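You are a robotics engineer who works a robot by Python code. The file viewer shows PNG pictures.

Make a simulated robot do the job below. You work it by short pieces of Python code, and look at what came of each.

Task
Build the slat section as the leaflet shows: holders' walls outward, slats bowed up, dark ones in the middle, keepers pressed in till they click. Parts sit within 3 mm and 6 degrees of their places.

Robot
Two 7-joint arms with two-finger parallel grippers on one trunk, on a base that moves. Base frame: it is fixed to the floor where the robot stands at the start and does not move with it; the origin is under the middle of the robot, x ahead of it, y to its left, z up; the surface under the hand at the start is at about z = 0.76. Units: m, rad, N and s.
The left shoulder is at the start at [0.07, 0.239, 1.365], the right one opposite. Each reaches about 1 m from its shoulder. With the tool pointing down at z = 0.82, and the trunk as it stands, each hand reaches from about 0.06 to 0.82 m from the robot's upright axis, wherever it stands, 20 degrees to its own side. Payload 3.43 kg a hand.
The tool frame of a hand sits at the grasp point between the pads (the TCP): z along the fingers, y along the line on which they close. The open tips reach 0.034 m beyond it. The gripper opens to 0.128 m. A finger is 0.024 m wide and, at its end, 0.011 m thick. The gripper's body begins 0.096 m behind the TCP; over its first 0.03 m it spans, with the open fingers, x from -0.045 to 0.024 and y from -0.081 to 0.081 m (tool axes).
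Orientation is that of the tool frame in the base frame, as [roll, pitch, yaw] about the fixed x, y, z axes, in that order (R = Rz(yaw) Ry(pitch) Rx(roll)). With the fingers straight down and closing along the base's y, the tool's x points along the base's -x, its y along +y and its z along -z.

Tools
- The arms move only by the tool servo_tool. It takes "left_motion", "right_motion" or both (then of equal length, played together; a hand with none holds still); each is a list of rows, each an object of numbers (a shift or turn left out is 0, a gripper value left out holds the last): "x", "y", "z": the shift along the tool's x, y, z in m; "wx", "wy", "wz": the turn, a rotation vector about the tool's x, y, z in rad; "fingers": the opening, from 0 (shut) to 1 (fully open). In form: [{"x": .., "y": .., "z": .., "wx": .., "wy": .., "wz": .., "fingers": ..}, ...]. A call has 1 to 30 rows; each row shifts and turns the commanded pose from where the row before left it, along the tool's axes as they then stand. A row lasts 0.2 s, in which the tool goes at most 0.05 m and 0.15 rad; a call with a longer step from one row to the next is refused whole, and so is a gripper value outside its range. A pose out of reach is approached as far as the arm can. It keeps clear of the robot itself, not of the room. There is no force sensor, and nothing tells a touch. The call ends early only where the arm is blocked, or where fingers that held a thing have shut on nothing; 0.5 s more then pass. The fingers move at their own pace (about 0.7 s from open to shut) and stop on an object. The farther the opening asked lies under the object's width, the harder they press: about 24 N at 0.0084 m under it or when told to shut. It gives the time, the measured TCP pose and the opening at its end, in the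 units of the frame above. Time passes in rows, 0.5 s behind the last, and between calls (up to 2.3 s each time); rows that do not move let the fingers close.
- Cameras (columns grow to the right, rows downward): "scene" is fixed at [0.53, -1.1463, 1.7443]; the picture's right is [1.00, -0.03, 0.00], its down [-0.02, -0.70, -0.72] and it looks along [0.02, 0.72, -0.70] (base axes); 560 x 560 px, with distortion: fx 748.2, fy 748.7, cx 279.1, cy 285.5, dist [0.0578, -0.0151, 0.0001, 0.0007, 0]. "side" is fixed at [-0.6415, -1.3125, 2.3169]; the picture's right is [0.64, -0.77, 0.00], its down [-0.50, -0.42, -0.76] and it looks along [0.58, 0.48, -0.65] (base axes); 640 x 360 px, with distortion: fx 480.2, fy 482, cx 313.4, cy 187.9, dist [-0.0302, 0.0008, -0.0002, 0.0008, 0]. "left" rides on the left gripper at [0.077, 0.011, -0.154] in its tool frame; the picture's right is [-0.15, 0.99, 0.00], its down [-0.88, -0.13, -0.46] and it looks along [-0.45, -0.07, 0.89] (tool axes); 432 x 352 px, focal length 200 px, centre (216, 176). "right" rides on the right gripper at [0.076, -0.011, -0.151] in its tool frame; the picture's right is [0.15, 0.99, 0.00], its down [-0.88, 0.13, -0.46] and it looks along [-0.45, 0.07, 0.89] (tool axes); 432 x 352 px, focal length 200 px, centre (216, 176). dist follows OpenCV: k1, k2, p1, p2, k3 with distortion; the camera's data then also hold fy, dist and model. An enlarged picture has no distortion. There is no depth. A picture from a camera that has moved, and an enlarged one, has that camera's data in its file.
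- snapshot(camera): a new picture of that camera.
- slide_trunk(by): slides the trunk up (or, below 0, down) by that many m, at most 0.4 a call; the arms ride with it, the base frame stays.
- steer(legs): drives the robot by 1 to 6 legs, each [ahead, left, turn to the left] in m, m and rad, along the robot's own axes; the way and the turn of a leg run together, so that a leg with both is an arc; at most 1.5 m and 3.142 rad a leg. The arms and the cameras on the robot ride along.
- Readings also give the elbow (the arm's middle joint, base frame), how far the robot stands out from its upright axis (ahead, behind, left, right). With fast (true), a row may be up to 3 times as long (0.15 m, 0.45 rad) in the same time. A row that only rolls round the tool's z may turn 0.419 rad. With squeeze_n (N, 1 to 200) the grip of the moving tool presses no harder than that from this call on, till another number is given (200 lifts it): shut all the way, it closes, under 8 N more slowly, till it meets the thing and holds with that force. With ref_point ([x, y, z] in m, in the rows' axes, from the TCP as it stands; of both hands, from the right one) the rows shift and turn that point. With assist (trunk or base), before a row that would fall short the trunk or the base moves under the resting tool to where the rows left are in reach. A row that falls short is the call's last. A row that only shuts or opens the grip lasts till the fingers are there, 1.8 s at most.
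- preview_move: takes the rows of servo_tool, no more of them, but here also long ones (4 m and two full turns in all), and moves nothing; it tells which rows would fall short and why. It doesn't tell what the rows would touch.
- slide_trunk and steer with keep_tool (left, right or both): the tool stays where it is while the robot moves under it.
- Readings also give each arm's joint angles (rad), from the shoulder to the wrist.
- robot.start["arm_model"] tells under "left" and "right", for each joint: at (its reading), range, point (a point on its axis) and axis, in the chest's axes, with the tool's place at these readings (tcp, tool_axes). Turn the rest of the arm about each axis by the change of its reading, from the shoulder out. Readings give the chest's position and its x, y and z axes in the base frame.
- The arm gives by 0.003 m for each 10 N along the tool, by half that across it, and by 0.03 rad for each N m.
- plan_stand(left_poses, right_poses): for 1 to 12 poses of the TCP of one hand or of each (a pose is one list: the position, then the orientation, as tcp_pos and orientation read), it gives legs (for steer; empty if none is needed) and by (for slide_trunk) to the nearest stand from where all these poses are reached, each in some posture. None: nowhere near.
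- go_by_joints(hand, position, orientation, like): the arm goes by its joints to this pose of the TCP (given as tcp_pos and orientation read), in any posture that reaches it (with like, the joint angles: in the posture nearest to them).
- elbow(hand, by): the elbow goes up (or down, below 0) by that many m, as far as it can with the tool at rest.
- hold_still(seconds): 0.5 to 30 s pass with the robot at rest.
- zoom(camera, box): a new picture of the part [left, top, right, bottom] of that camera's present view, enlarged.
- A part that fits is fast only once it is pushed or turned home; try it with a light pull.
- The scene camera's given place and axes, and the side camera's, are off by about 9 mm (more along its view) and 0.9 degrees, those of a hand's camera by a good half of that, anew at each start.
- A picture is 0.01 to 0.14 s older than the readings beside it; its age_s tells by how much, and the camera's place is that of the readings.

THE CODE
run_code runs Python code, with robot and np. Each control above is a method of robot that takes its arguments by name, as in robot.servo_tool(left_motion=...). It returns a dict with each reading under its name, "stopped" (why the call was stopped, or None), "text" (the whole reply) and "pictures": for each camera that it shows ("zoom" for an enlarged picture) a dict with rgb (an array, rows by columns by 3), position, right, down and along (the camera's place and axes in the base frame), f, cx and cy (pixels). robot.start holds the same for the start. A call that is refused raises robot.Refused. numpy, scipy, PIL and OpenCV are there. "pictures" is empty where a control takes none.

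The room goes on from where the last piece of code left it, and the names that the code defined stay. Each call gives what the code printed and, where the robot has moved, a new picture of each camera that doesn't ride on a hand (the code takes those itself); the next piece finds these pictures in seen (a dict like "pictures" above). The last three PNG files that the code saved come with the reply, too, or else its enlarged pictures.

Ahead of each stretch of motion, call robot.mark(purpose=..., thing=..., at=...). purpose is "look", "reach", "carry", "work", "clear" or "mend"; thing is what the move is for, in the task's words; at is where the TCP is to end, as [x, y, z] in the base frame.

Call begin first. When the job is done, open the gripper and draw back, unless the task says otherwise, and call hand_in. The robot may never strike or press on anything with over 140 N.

Request:
begin()

```text
The code runs in /workdir/runs/start0.
clock: 0.0
left_tcp_pos: [0.731, 0.0692, 1.0381]
left_orientation: [3.138, -0.002, 3.141]
left_grip_width: 0.1276
left_joint angles: [0.993, -0.024, -0.496, 1.126, 0.443, -2.019, 0.51]
left_elbow: [0.4465, 0.2136, 1.155]
right_tcp_pos: [0.3979, -0.3401, 1.0385]
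right_orientation: [3.139, -0.002, 3.141]
right_grip_width: 0.128
right_joint angles: [0.559, 1.082, -0.646, 2.4, -1.88, 1.848, -2.075]
right_elbow: [0.2067, -0.6078, 1.1953]
trunk travel left (down, up): [-0.846, 0.094]
robot x, y, heading: [0.0012, 0.0009, 0.007]
stands out: [0.789, 0.299, 0.304, 0.693]
chest position: [0.0053, -0.0035, 1.3655]
chest axes: [[1.0, 0.0, -0.0039], [0.0, 1.0, 0.0016], [0.0039, -0.0016, 1.0]]
at 0 s; pictures: scene, side
```

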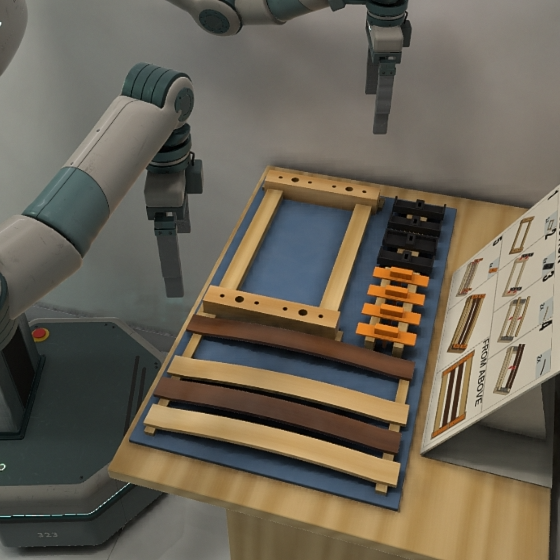

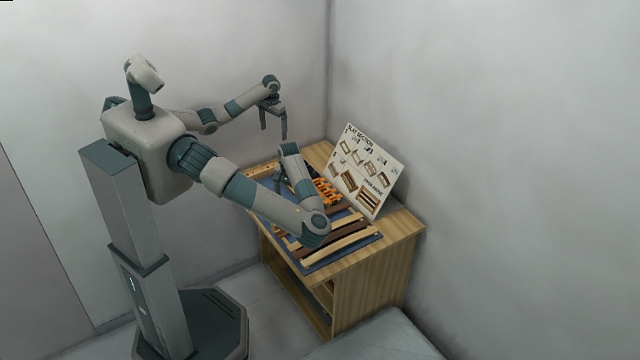

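```python
from PIL import Image
import json
def save(p,n):
    Image.fromarray(np.asarray(p['rgb']).astype(np.uint8)).save(n)
print(robot.start.keys())
print({k:(v if k!='rgb' else v.shape) for k,v in robot.start['pictures']['scene'].items()})
r=robot.zoom(camera='side',box=[315,115,415,225]); save(r['pictures']['zoom'],'a.png')
print(r['text'])
print({k:(v if k!='rgb' else v.shape) for k,v in r['pictures']['zoom'].items()})
r=robot.zoom(camera='scene',box=[340,180,470,370]); save(r['pictures']['zoom'],'b.png')
r=robot.zoom(camera='scene',box=[190,155,390,355]); save(r['pictures']['zoom'],'c.png')
print(robot.start['arm_model'])
```

```text
dict_keys(['stopped', 'text', 'clock', 'left_tcp_pos', 'left_orientation', 'left_grip_width', 'left_joint angles', 'left_elbow', 'right_tcp_pos', 'right_orientation', 'right_grip_width', 'right_joint angles', 'right_elbow', 'trunk travel left (down, up)', 'robot x, y, heading', 'stands out', 'chest position', 'chest axes', 'pictures', 'arm_model'])
{'position': array([ 0.53  , -1.1463,  1.7443]), 'right': array([ 0.9996, -0.0283,  0.    ]), 'down': array([-0.0197, -0.6965, -0.7173]), 'along': array([ 0.0203,  0.717 , -0.6967]), 'f': 748.2, 'cx': 279.1, 'cy': 285.5, 'fy': 748.7, 'dist': array([ 0.0578, -0.0151,  0.0001,  0.0007,  0.    ]), 'model': 'radial', 'age_s': 0.044, 'rgb': (560, 560, 3)}
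3.27 times; it has an f, cx and cy of its own
{'position': array([-0.6415, -1.3125,  2.3169]), 'right': array([ 0.637 , -0.7709,  0.    ]), 'down': array([-0.5027, -0.4154, -0.7581]), 'along': array([ 0.5844,  0.4829, -0.6522]), 'f': 1568.6, 'cx': 151.1, 'cy': 237.4, 'age_s': 0.037, 'rgb': (358, 640, 3)}
{'left': {'at': [0.99379, -0.02426, -0.49515, 1.12504, 0.44331, -2.02004, 0.50964], 'range': [[-1.15192, 2.96706], [-0.40143, 2.56563], [-2.56563, 2.56563], [0.03491, 2.51327], [-2.86234, 2.86234], [-2.00713, 2.00713], [-3.00197, 3.00197]], 'point': [[0.0647, 0.1655, 0.0004], [0.0647, 0.2416, 0.0002], [0.1727, 0.2384, -0.0694], [0.4398, 0.2154, -0.2077], [0.5424, 0.1741, -0.1868], [0.7219, 0.0737, -0.0862], [0.7222, 0.0736, -0.1412]], 'axis': [[0.0, -1.0, 0.0016], [0.5423, 0.0013, 0.8402], [-0.8399, 0.0251, 0.5421], [-0.2757, -0.8802, -0.3863], [-0.784, 0.4384, -0.4395], [-0.4876, -0.8731, -0.0012], [-0.0056, 0.0018, 1.0]], 'slides': [False, False, False, False, False, False, False], 'tcp': [0.7232, 0.0733, -0.3222], 'tool_axes': [[-1.0, -0.0003, -0.0056], [-0.0003, 1.0, -0.0018], [0.0056, -0.0018, -1.0]]}, 'right': {'at': [0.55763, 1.08245, -0.64612, 2.40035, -1.87989, 1.84795, -2.07555], 'range': [[-1.15192, 2.96706], [-0.40143, 2.56563], [-2.56563, 2.56563], [0.03491, 2.51327], [-2.86234, 2.86234], [-2.00713, 2.00713], [-3.00197, 3.00197]], 'point': [[0.0647, -0.1611, 0.0009], [0.0647, -0.2373, 0.001], [0.0968, -0.3508, -0.0499], [0.2031, -0.6066, -0.1694], [0.2816, -0.5285, -0.1491], [0.3876, -0.3357, -0.0862], [0.3879, -0.3358, -0.1412]], 'axis': [[0.0, -1.0, 0.0016], [-0.8464, -0.0008, -0.5325], [0.2499, -0.8837, -0.3958], [0.1342, -0.3732, 0.918], [0.4631, 0.8426, 0.2748], [-0.8754, 0.4834, -0.0069], [0.0067, -0.0023, -1.0]], 'slides': [False, False, False, False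, False, False, False], 'tcp': [0.3891, -0.3362, -0.3222], 'tool_axes': [[-1.0, -0.0003, -0.0067], [-0.0002, 1.0, -0.0023], [0.0067, -0.0023, -1.0]]}}
at 0 s; pictures: a.png, b.png, c.png
```

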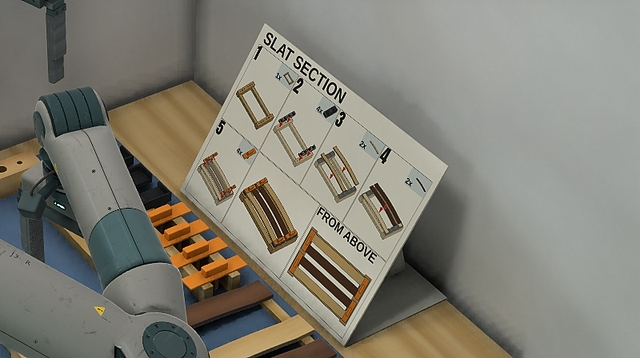

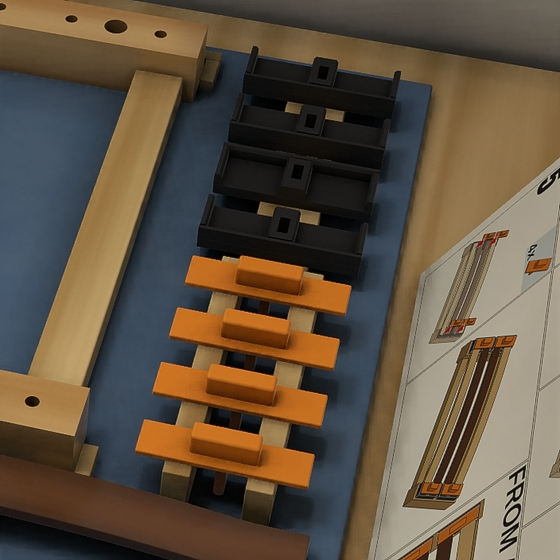

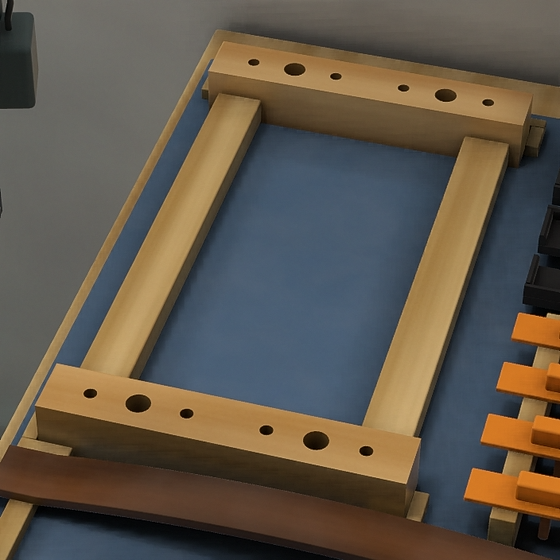

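```python
def z(cam,box,n):
    r=robot.zoom(camera=cam,box=box); save(r['pictures']['zoom'],n); print(r['text']); return r['pictures']['zoom']
z('side',[332,135,396,171],'a.png')
z('side',[322,160,402,205],'b.png')
z('scene',[440,190,560,400],'c.png');
```

```text
9.99 times; it has an f, cx and cy of its own
7.98 times; it has an f, cx and cy of its own
2.68 times; it has an f, cx and cy of its own
at 0 s; pictures: a.png, b.png, c.png
```

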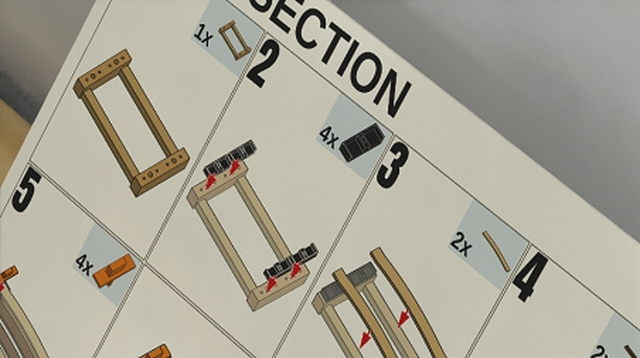

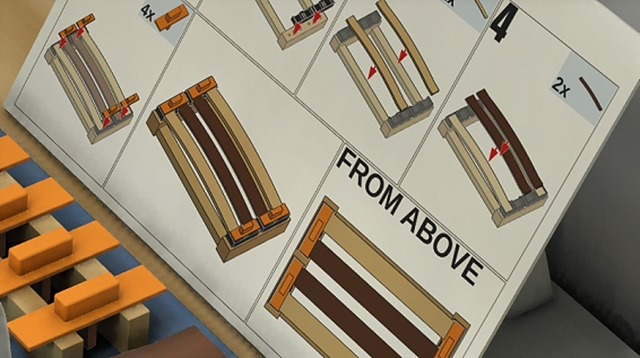

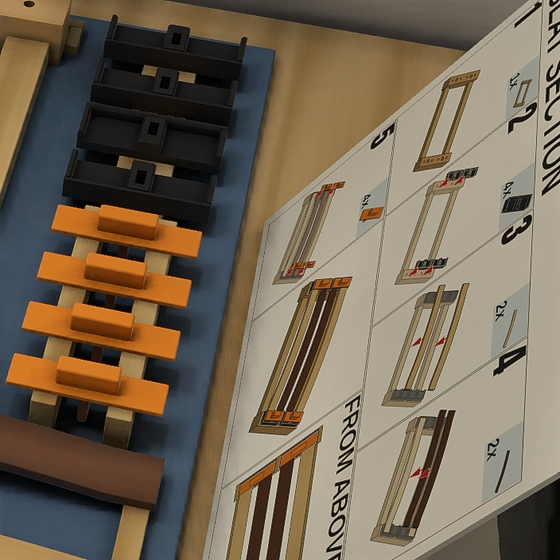

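```python
def snap(cam,n=None,k=2):
    r=robot.snapshot(camera=cam); p=r['pictures'][cam]
    if n:
        im=Image.fromarray(np.asarray(p['rgb']).astype(np.uint8)); im=im.resize((im.width*k,im.height*k),Image.BICUBIC); im.save(n)
    return p
L0=snap('left','a.png');R0=snap('right','b.png')
for p in (L0,R0): print({k:(v if k!='rgb' else v.shape) for k,v in p.items()})
```

```text
{'position': array([0.6553, 0.0806, 1.191 ]), 'right': array([0.1466, 0.9892, 0.0017]), 'down': array([ 0.8812, -0.1314,  0.4541]), 'along': array([ 0.4494, -0.0651, -0.891 ]), 'f': 199.9, 'cx': 216.0, 'cy': 176.0, 'age_s': 0.04, 'rgb': (352, 432, 3)}
{'position': array([ 0.3222, -0.3515,  1.1883]), 'right': array([-1.471e-01,  9.891e-01,  3.000e-04]), 'down': array([0.8814, 0.1308, 0.4539]), 'along': array([ 0.449,  0.067, -0.891]), 'f': 199.9, 'cx': 216.0, 'cy': 176.0, 'age_s': 0.017, 'rgb': (352, 432, 3)}
at 0 s; pictures: a.png, b.png
```

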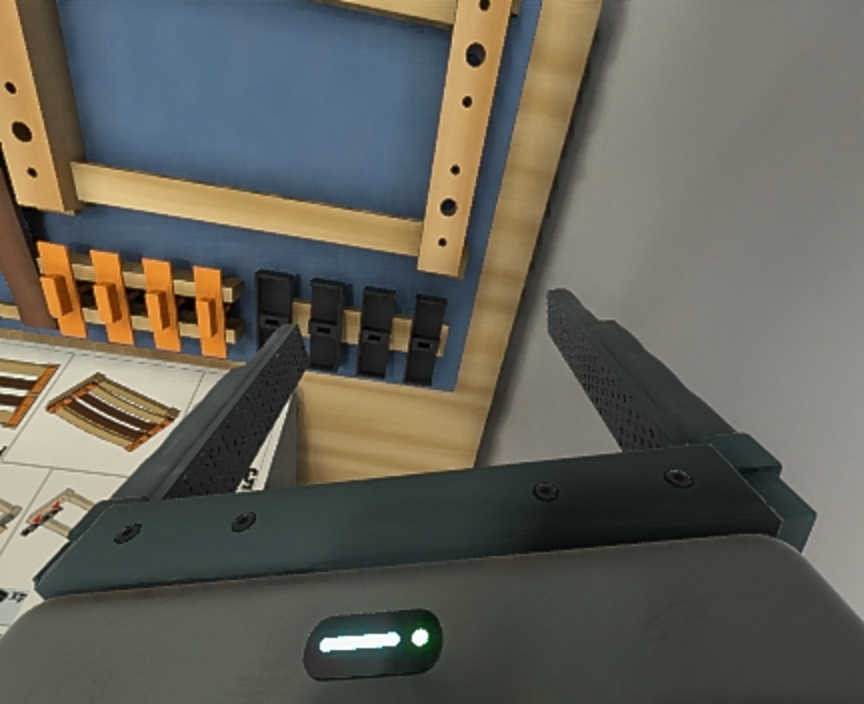

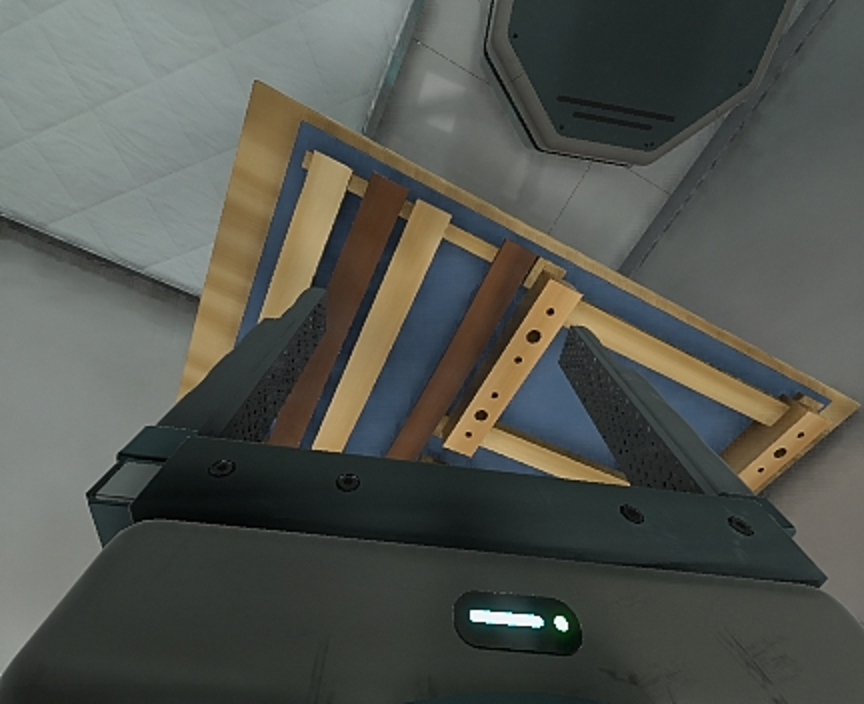

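```python
z('left',[120,120,230,205],'a.png')
z('scene',[372,190,452,280],'b.png')
z('scene',[348,260,438,365],'c.png');
```

```text
3.93 times; it has an f, cx and cy of its own
6.24 times; it has an f, cx and cy of its own
5.34 times; it has an f, cx and cy of its own
at 0 s; pictures: a.png, b.png, c.png
```

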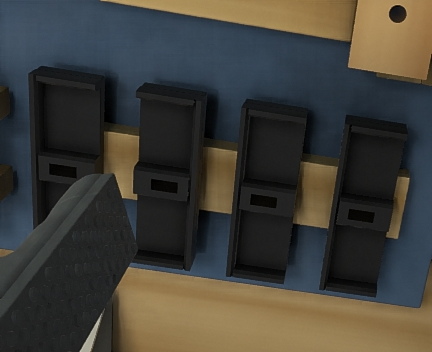

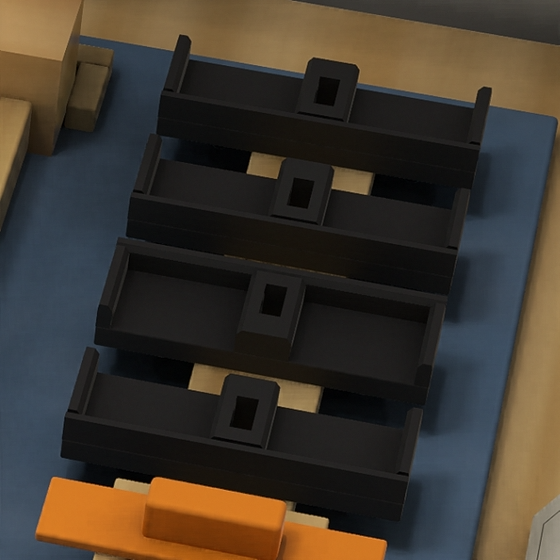

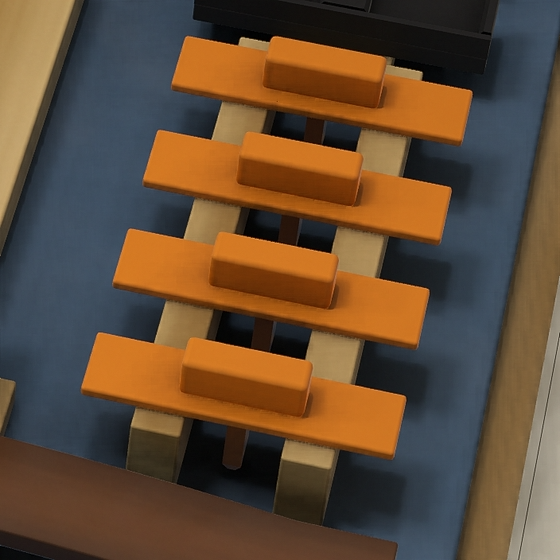

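```python
def zz(cam,box,n=None,k=2,g=1.0):
    r=robot.zoom(camera=cam,box=box); p=r['pictures']['zoom']; p['cam']=cam
    if n: show(p,n,k,g)
    return p
def show(p,n,k=2,g=1.0):
    a=np.asarray(p['rgb']).astype(float)/255
    a=(np.clip(a,0,1)**g*255).astype(np.uint8)
    im=Image.fromarray(a); im=im.resize((int(im.width*k),int(im.height*k)),Image.BICUBIC); im.save(n)
SH=zz('scene',[372,190,462,280],'a.png',2,0.5)
LH=zz('left',[122,125,230,200],'b.png',3,0.5)
DH=zz('side',[295,160,365,215],'c.png',2,0.6)
```

```text
at 0 s; pictures: a.png, b.png, c.png
```

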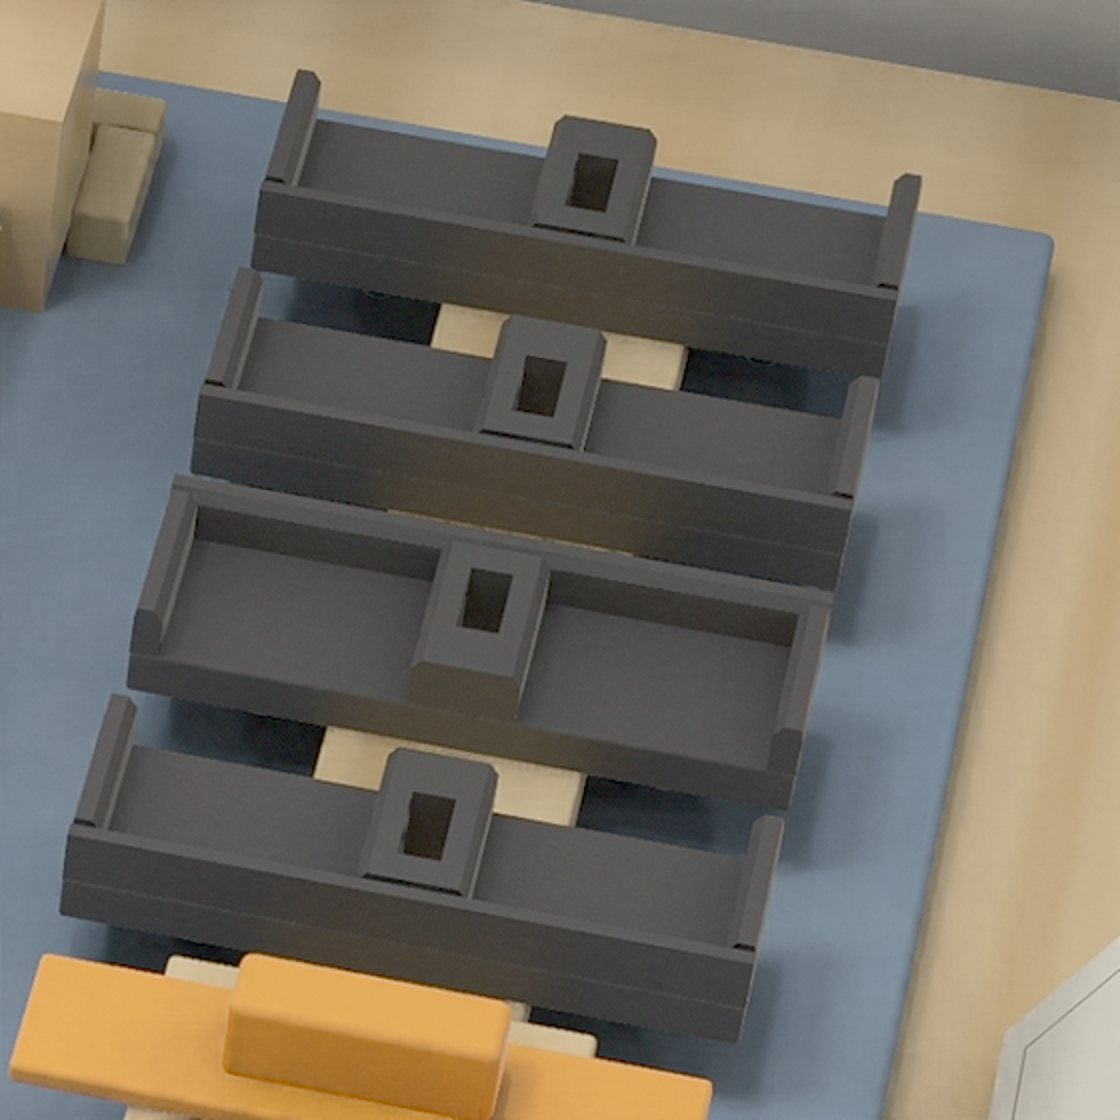

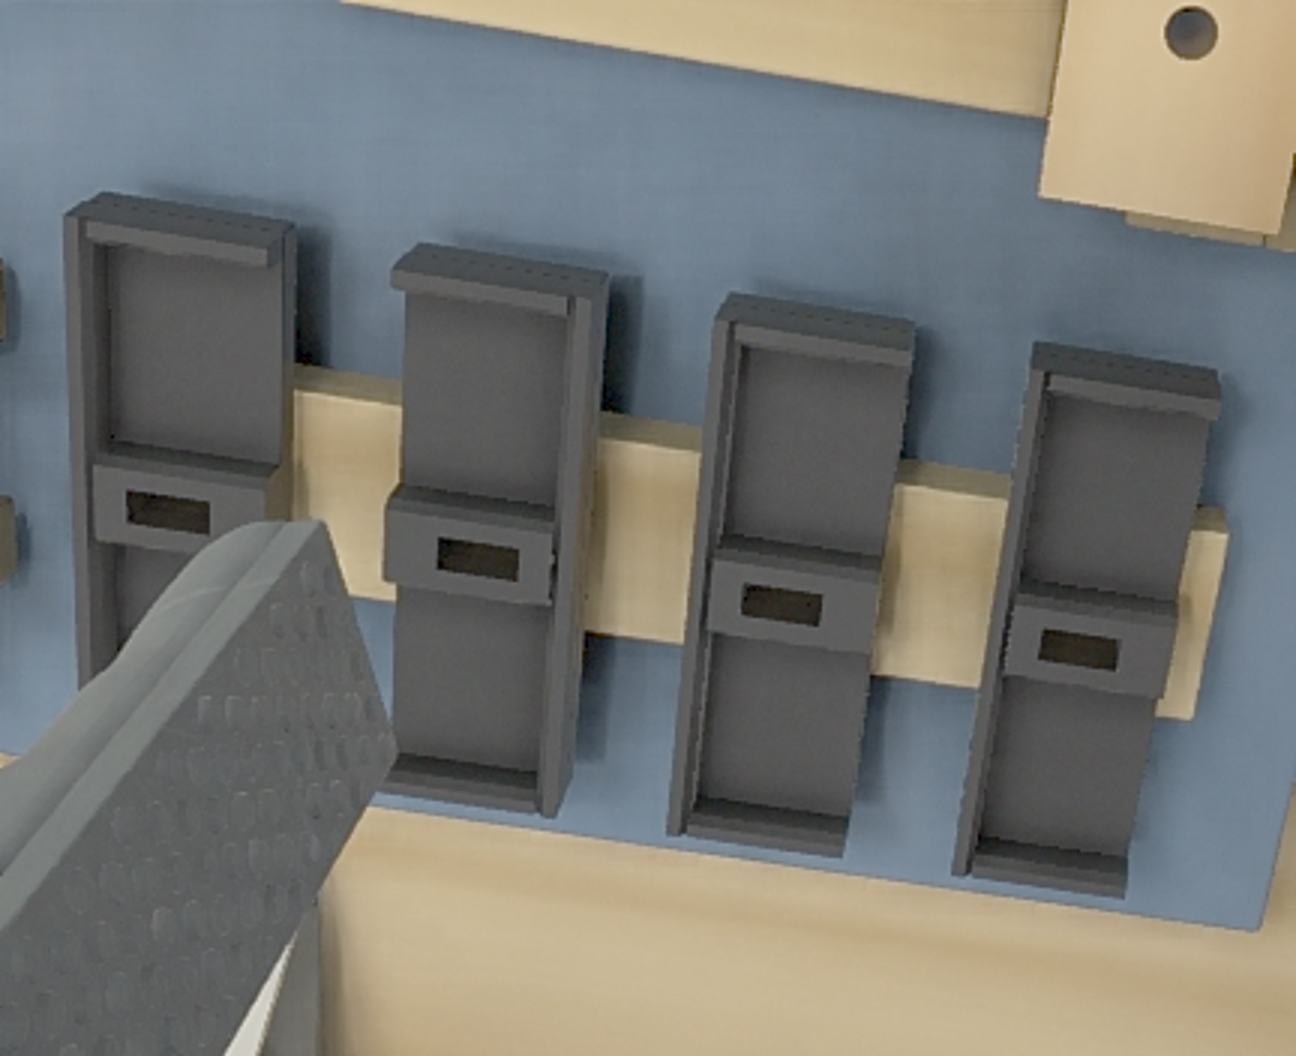

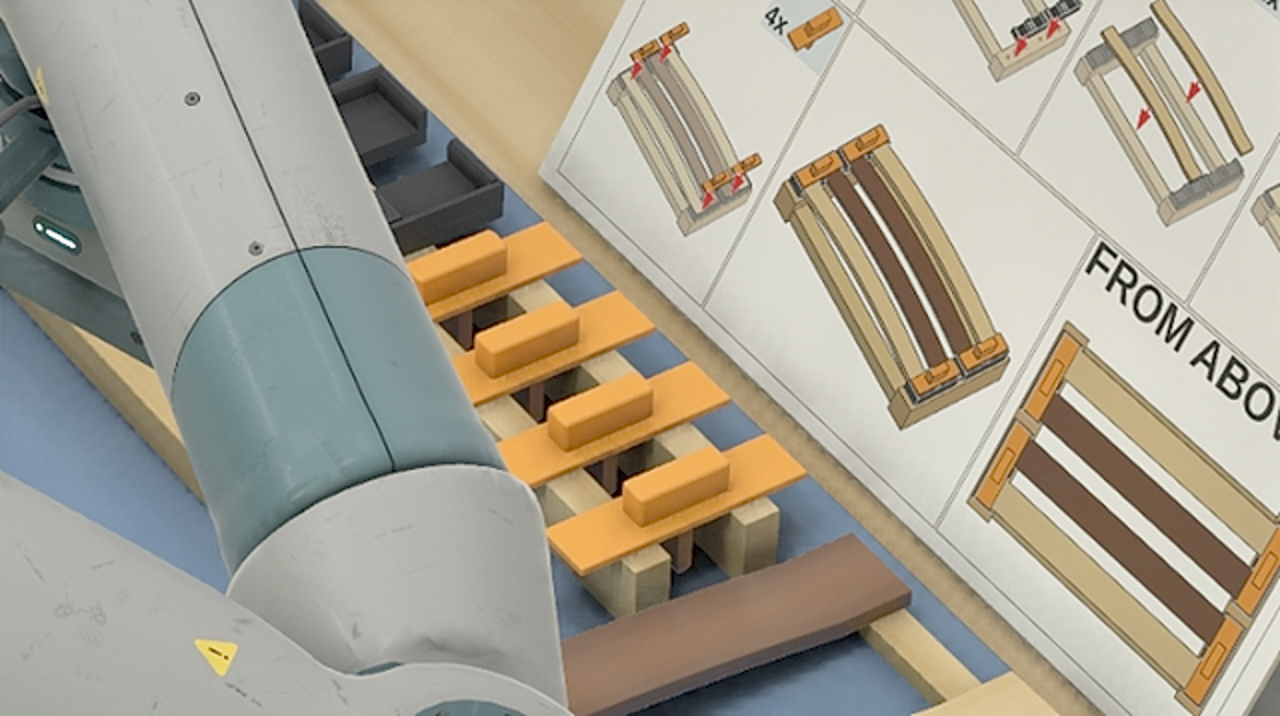

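```python
import cv2, time, pickle
from scipy.spatial.transform import Rotation as Rot
SZ={'scene':(560,560),'side':(640,360),'left':(432,352),'right':(432,352)}
def mosaic(cam,box=None,k=4):
    W,H=SZ[cam]
    base=robot.snapshot(camera=cam); bp=base['pictures'][cam]
    if box is None: box=[0,0,W,H]
    tw,th=W/k,H/k
    F=bp['f']*k; CX=(bp['cx']-box[0])*k; CY=(bp['cy']-box[1])*k
    ow,oh=int((box[2]-box[0])*k),int((box[3]-box[1])*k)
    acc=np.zeros((oh,ow,3),np.float32); wt=np.zeros((oh,ow),np.float32)
    nx=max(1,int(np.ceil((box[2]-box[0]-tw)/(tw*0.88)))+1); ny=max(1,int(np.ceil((box[3]-box[1]-th)/(th*0.88)))+1)
    xs=np.linspace(box[0],box[2]-tw,nx) if nx>1 else [min(max((box[0]+box[2]-tw)/2,0),W-tw)]
    ys=np.linspace(box[1],box[3]-th,ny) if ny>1 else [min(max((box[1]+box[3]-th)/2,0),H-th)]
    for y in ys:
        for x in xs:
            p=robot.zoom(camera=cam,box=[float(x),float(y),float(x+tw),float(y+th)])['pictures']['zoom']
            s=F/p['f']
            M=np.array([[s,0,CX-s*p['cx']],[0,s,CY-s*p['cy']]])
            a=np.asarray(p['rgb']).astype(np.float32); h,w=a.shape[:2]
            m=np.minimum.outer(np.minimum(np.arange(h),np.arange(h)[::-1]),np.minimum(np.arange(w),np.arange(w)[::-1])).astype(np.float32)+0.01
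            mm=cv2.warpAffine(m,M,(ow,oh)); acc+=cv2.warpAffine(a,M,(ow,oh),flags=cv2.INTER_CUBIC,borderMode=cv2.BORDER_REPLICATE)*mm[...,None]; wt+=mm
    out=dict(rgb=np.clip(acc/np.maximum(wt,1e-6)[...,None],0,255).astype(np.uint8),f=F,cx=CX,cy=CY,cam=cam,position=np.array(p['position']),right=np.array(p['right']),down=np.array(p['down']),along=np.array(p['along']))
    out['read']={k_:v for k_,v in base.items() if k_ not in('pictures',)}
    return out
t=time.time()
MS=mosaic('scene',[100,150,480,530],4); print(time.time()-t)
ML=mosaic('left',[0,0,320,260],4)
MR=mosaic('right',[80,30,432,260],4)
MD=mosaic('side',[220,120,440,300],5)
print(time.time()-t, MS['read'])
show(MS,'a.png',1,0.8);show(ML,'b.png',1,0.8);show(MR,'c.png',1,0.8)
```

```text
4.782212018966675
13.980535984039307 {'stopped': None, 'text': 'taken', 'taken': ''}
at 0 s; pictures: a.png, b.png, c.png
```

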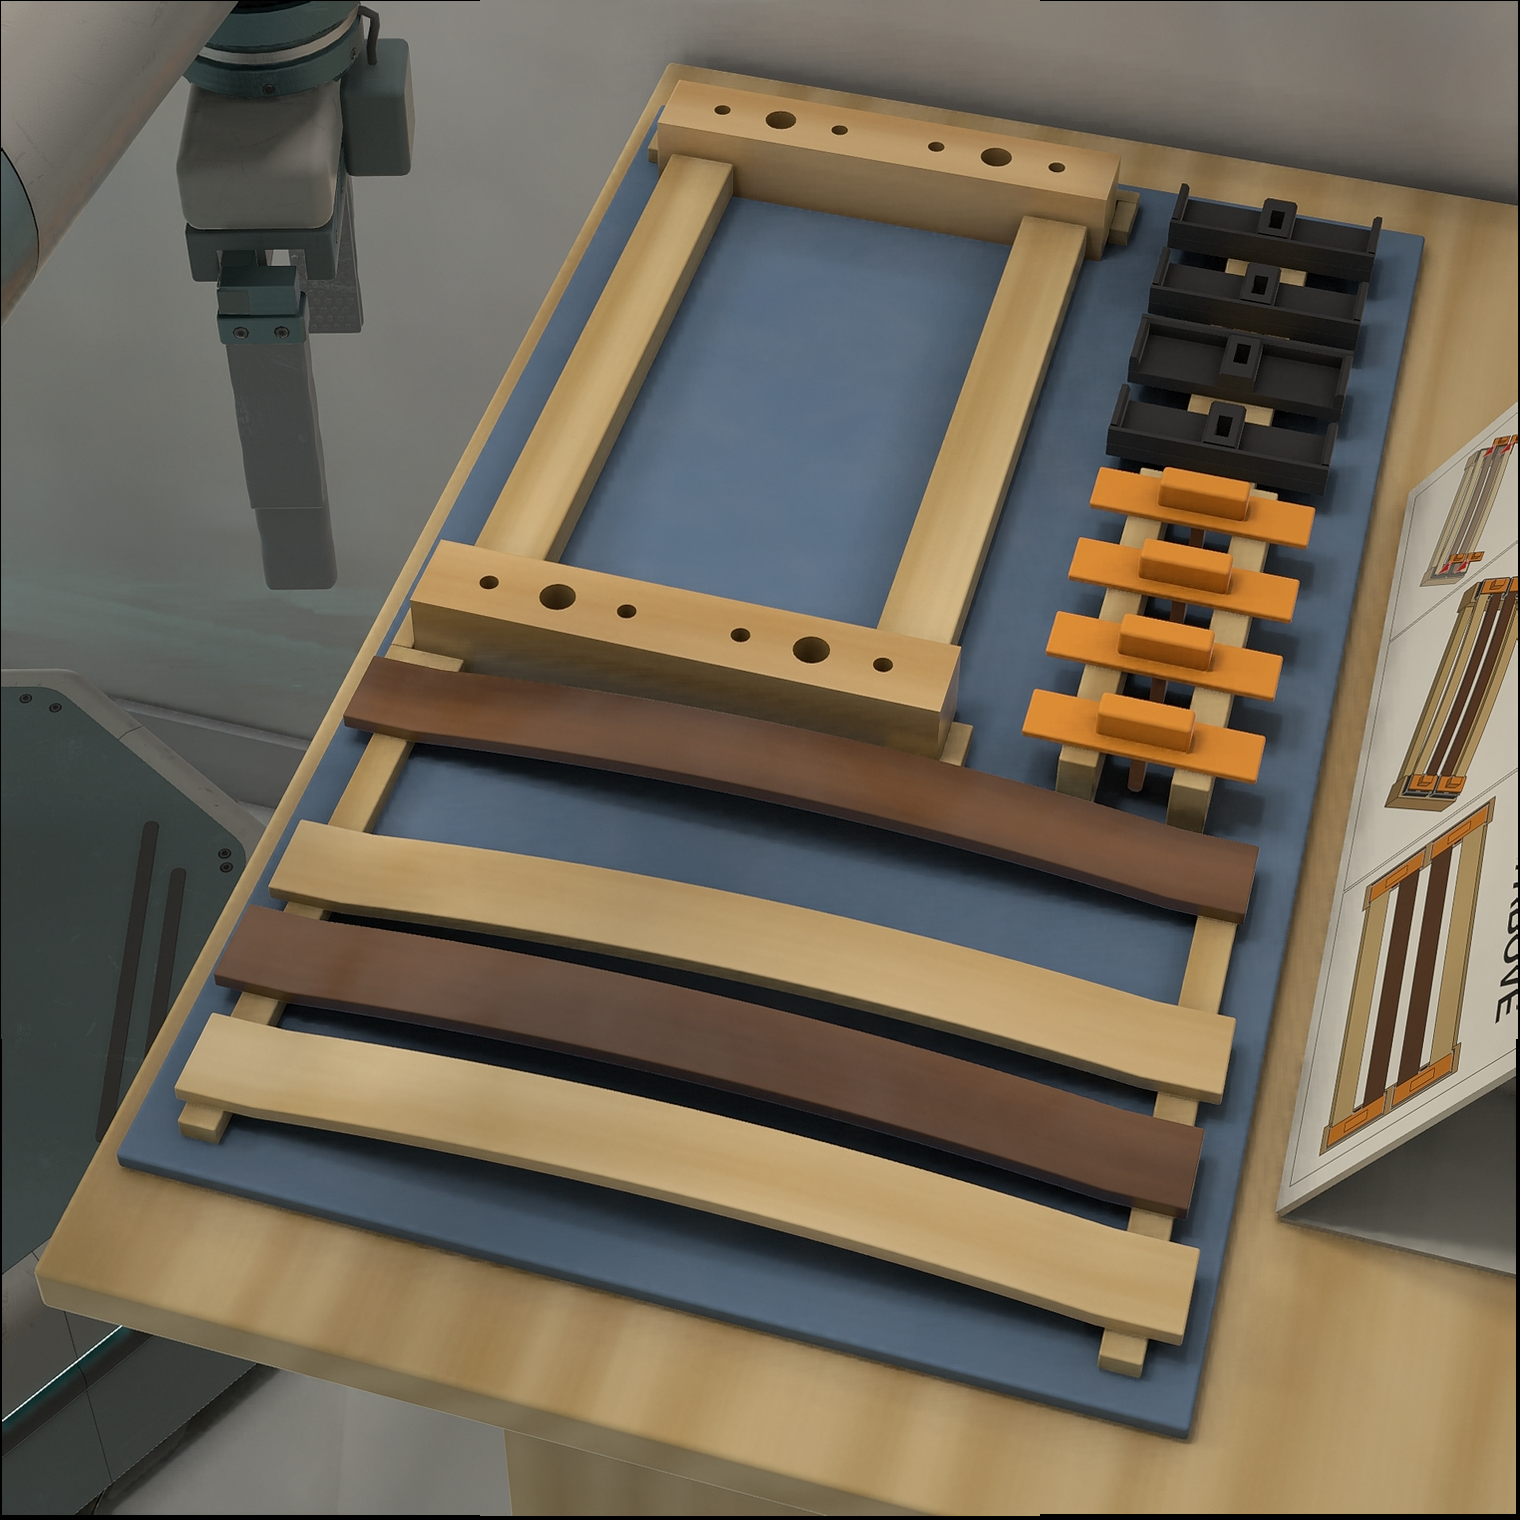

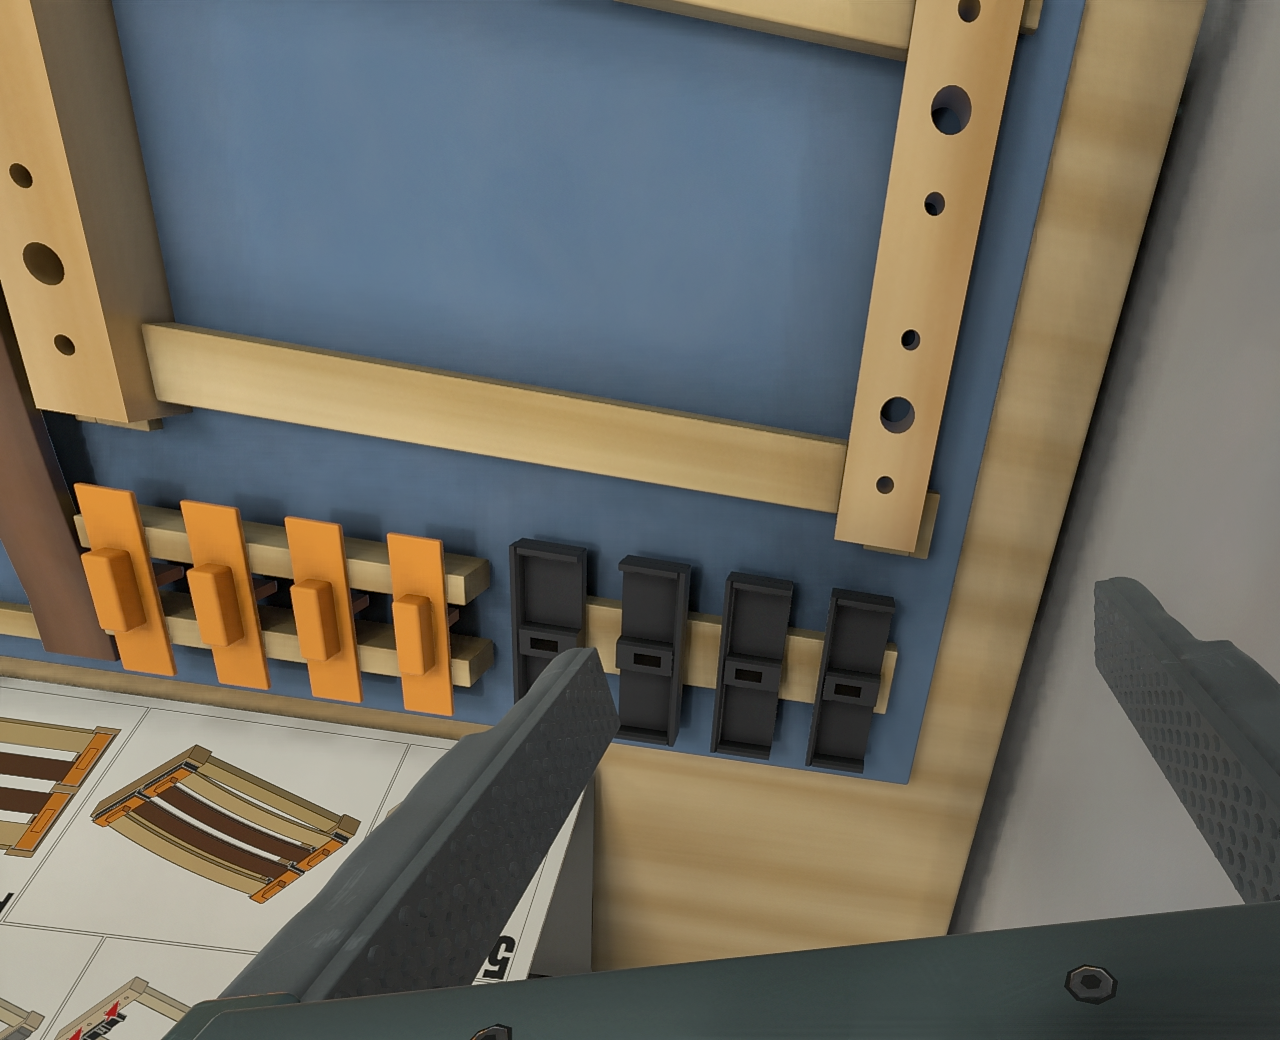

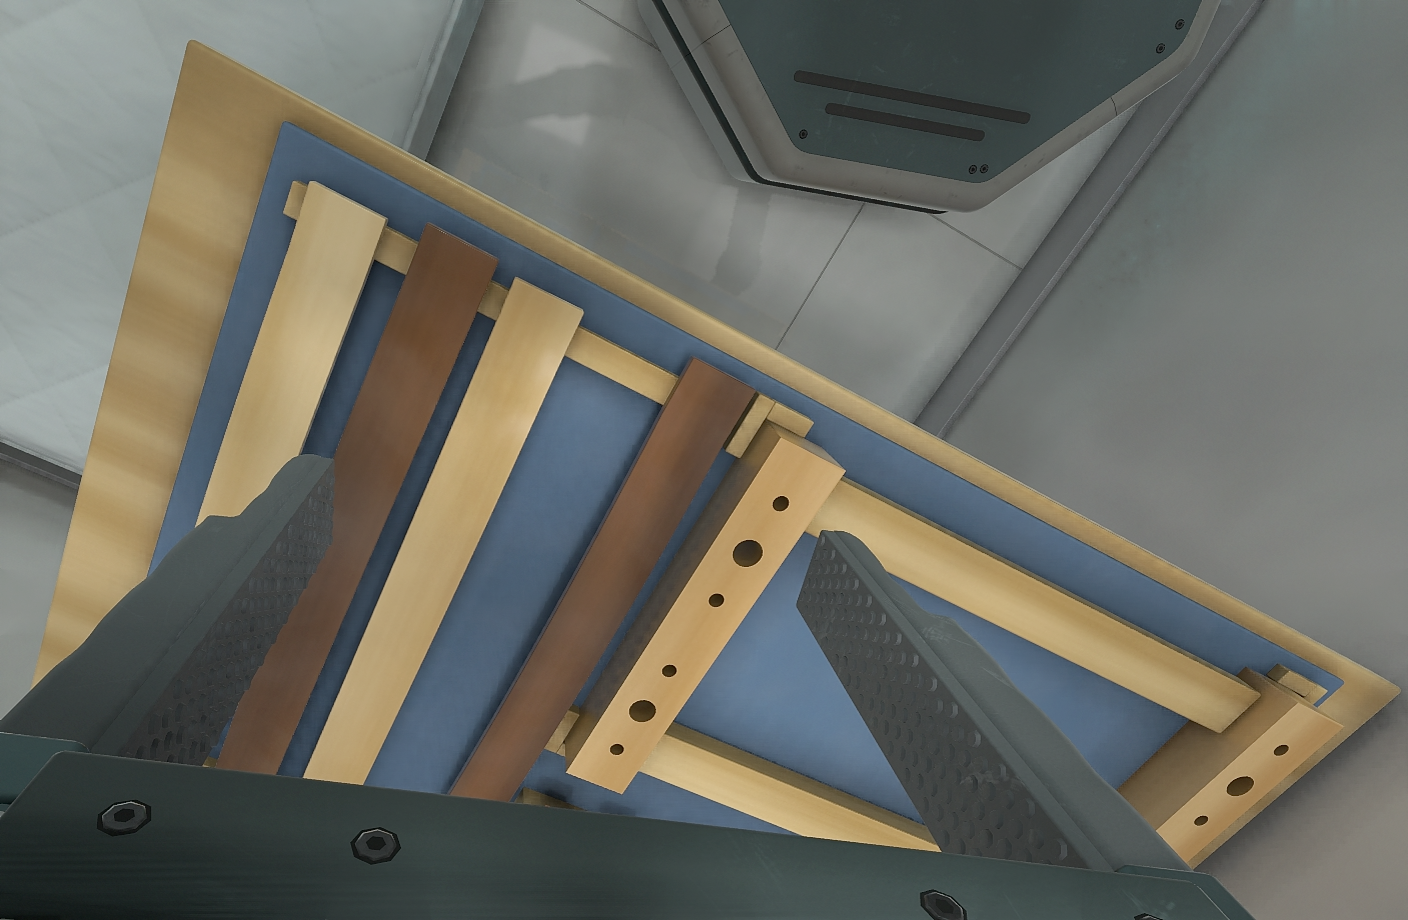

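```python
from scipy.ndimage import map_coordinates, gaussian_filter
def fit_hole(p,uv,rmax=28,ch=None):
    a=np.asarray(p['rgb']).astype(float)
    g=a[...,0] if ch is None else ch(a)
    c=np.array(uv,float)
    for it in range(3):
        pts=[]
        for th in np.linspace(0,2*np.pi,60,endpoint=False):
            r=np.arange(0,rmax,0.25); xs=c[0]+r*np.cos(th); ys=c[1]+r*np.sin(th)
            v=map_coordinates(g,[ys,xs],order=1,mode='nearest')
            d=gaussian_filter(np.gradient(v),2.5); i=np.argmax(d)
            pts.append([xs[i],ys[i]])
        pts=np.array(pts,np.float32)
        for rep in range(3):
            e=cv2.fitEllipse(pts); an=np.radians(e[2]); Rm=np.array([[np.cos(an),np.sin(an)],[-np.sin(an),np.cos(an)]])
            q=(pts-np.array(e[0]))@Rm.T/(np.array(e[1])/2); res=np.abs(np.linalg.norm(q,axis=1)-1)*np.mean(e[1])/2
            keep=res<max(0.5,2.5*np.median(res)); 
            if keep.sum()>10: pts=pts[keep]
        c=np.array(e[0])
    return c,e[1],np.median(res)
# A = far(+y) beam, B = near(-y) beam ; index 0..5 from -x to +x
hs={'A0':(722,110),'A1':(780,120),'A2':(840,130),'A3':(936,147),'A4':(996,157),'A5':(1057,167),'B0':(489,582),'B1':(557,596),'B2':(626,611),'B3':(740,635),'B4':(811,650),'B5':(883,665)}
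hl={'A1':(951,110),'A2':(934,203),'A3':(910,340),'A4':(897,414),'A5':(885,485),'B3':(20,175),'B4':(43,263),'B5':(65,345)}
hr={'B0':(781,503),'B1':(748,553),'B2':(716,600),'B3':(669,671),'B4':(642,711),'B5':(617,749),'A0':(1281,750),'A1':(1240,786),'A2':(1201,821)}
for M,h in((MS,hs),(ML,hl),(MR,hr)):
    M['obs']={}
    for k,v in h.items():
        c,ax,res=fit_hole(M,v,30 if k[1] in'14' else 17)
        if M is MS and k[0]=='A' or (M is MR and k[0]=='A'): c,ax,res=fit_hole(M,v,20 if k[1] in'14' else 13)
        M['obs'][k]=c; print(M['cam'],k,c.round(2),np.round(ax,1),round(res,2))
show(MD,'a.png',1,0.8)
```

```text
scene A0 [722.09 109.62] [ 9.5 16. ] 0.09
scene A1 [780.4  119.63] [18.  30.5] 0.07
scene A2 [839.18 129.74] [ 9.6 16.4] 0.08
scene A3 [935.76 146.33] [ 9.8 16.3] 0.08
scene A4 [995.8  156.68] [18.5 31.1] 0.04
scene A5 [1056.4   167.01] [ 9.7 16.8] 0.09
scene B0 [488.69 581.99] [13.5 19.3] 0.07
scene B1 [557.14 596.46] [25.8 36.6] 0.1
scene B2 [626.23 610.87] [13.8 19.5] 0.08
scene B3 [739.99 634.63] [14.  19.6] 0.07
scene B4 [810.9  649.45] [26.7 37.1] 0.09
scene B5 [882.54 664.4 ] [14.3 19.9] 0.08
left A1 [950.77 109.56] [40.5 50.2] 0.07
left A2 [934.21 203.42] [20.6 24. ] 0.08
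left A3 [910.25 339.56] [19. 21.] 0.07
left A4 [897.01 414.75] [34.7 36.8] 0.09
left A5 [884.63 484.57] [17.8 18. ] 0.05
left B3 [ 20.46 175.23] [18.  29.1] 0.07
left B4 [ 43.09 263.27] [32.1 50.6] 0.08
left B5 [ 64.02 344.53] [16.  25.2] 0.07
right B0 [780.36 503.21] [14.5 17. ] 0.07
right B1 [747.22 552.91] [26.3 30.7] 0.09
right B2 [715.92 599.88] [13.2 15.5] 0.07
right B3 [668.81 670.44] [12.1 14.7] 0.07
right B4 [641.95 710.66] [21.8 27. ] 0.08
right B5 [616.43 748.99] [11.  13.9] 0.1
right A0 [1280.67  749.77] [ 9.4 15.9] 0.08
right A1 [1239.72  785.77] [17.2 28.7] 0.15
right A2 [1200.6  820.2] [ 8.8 14.6] 0.11
at 0 s; pictures: a.png
```

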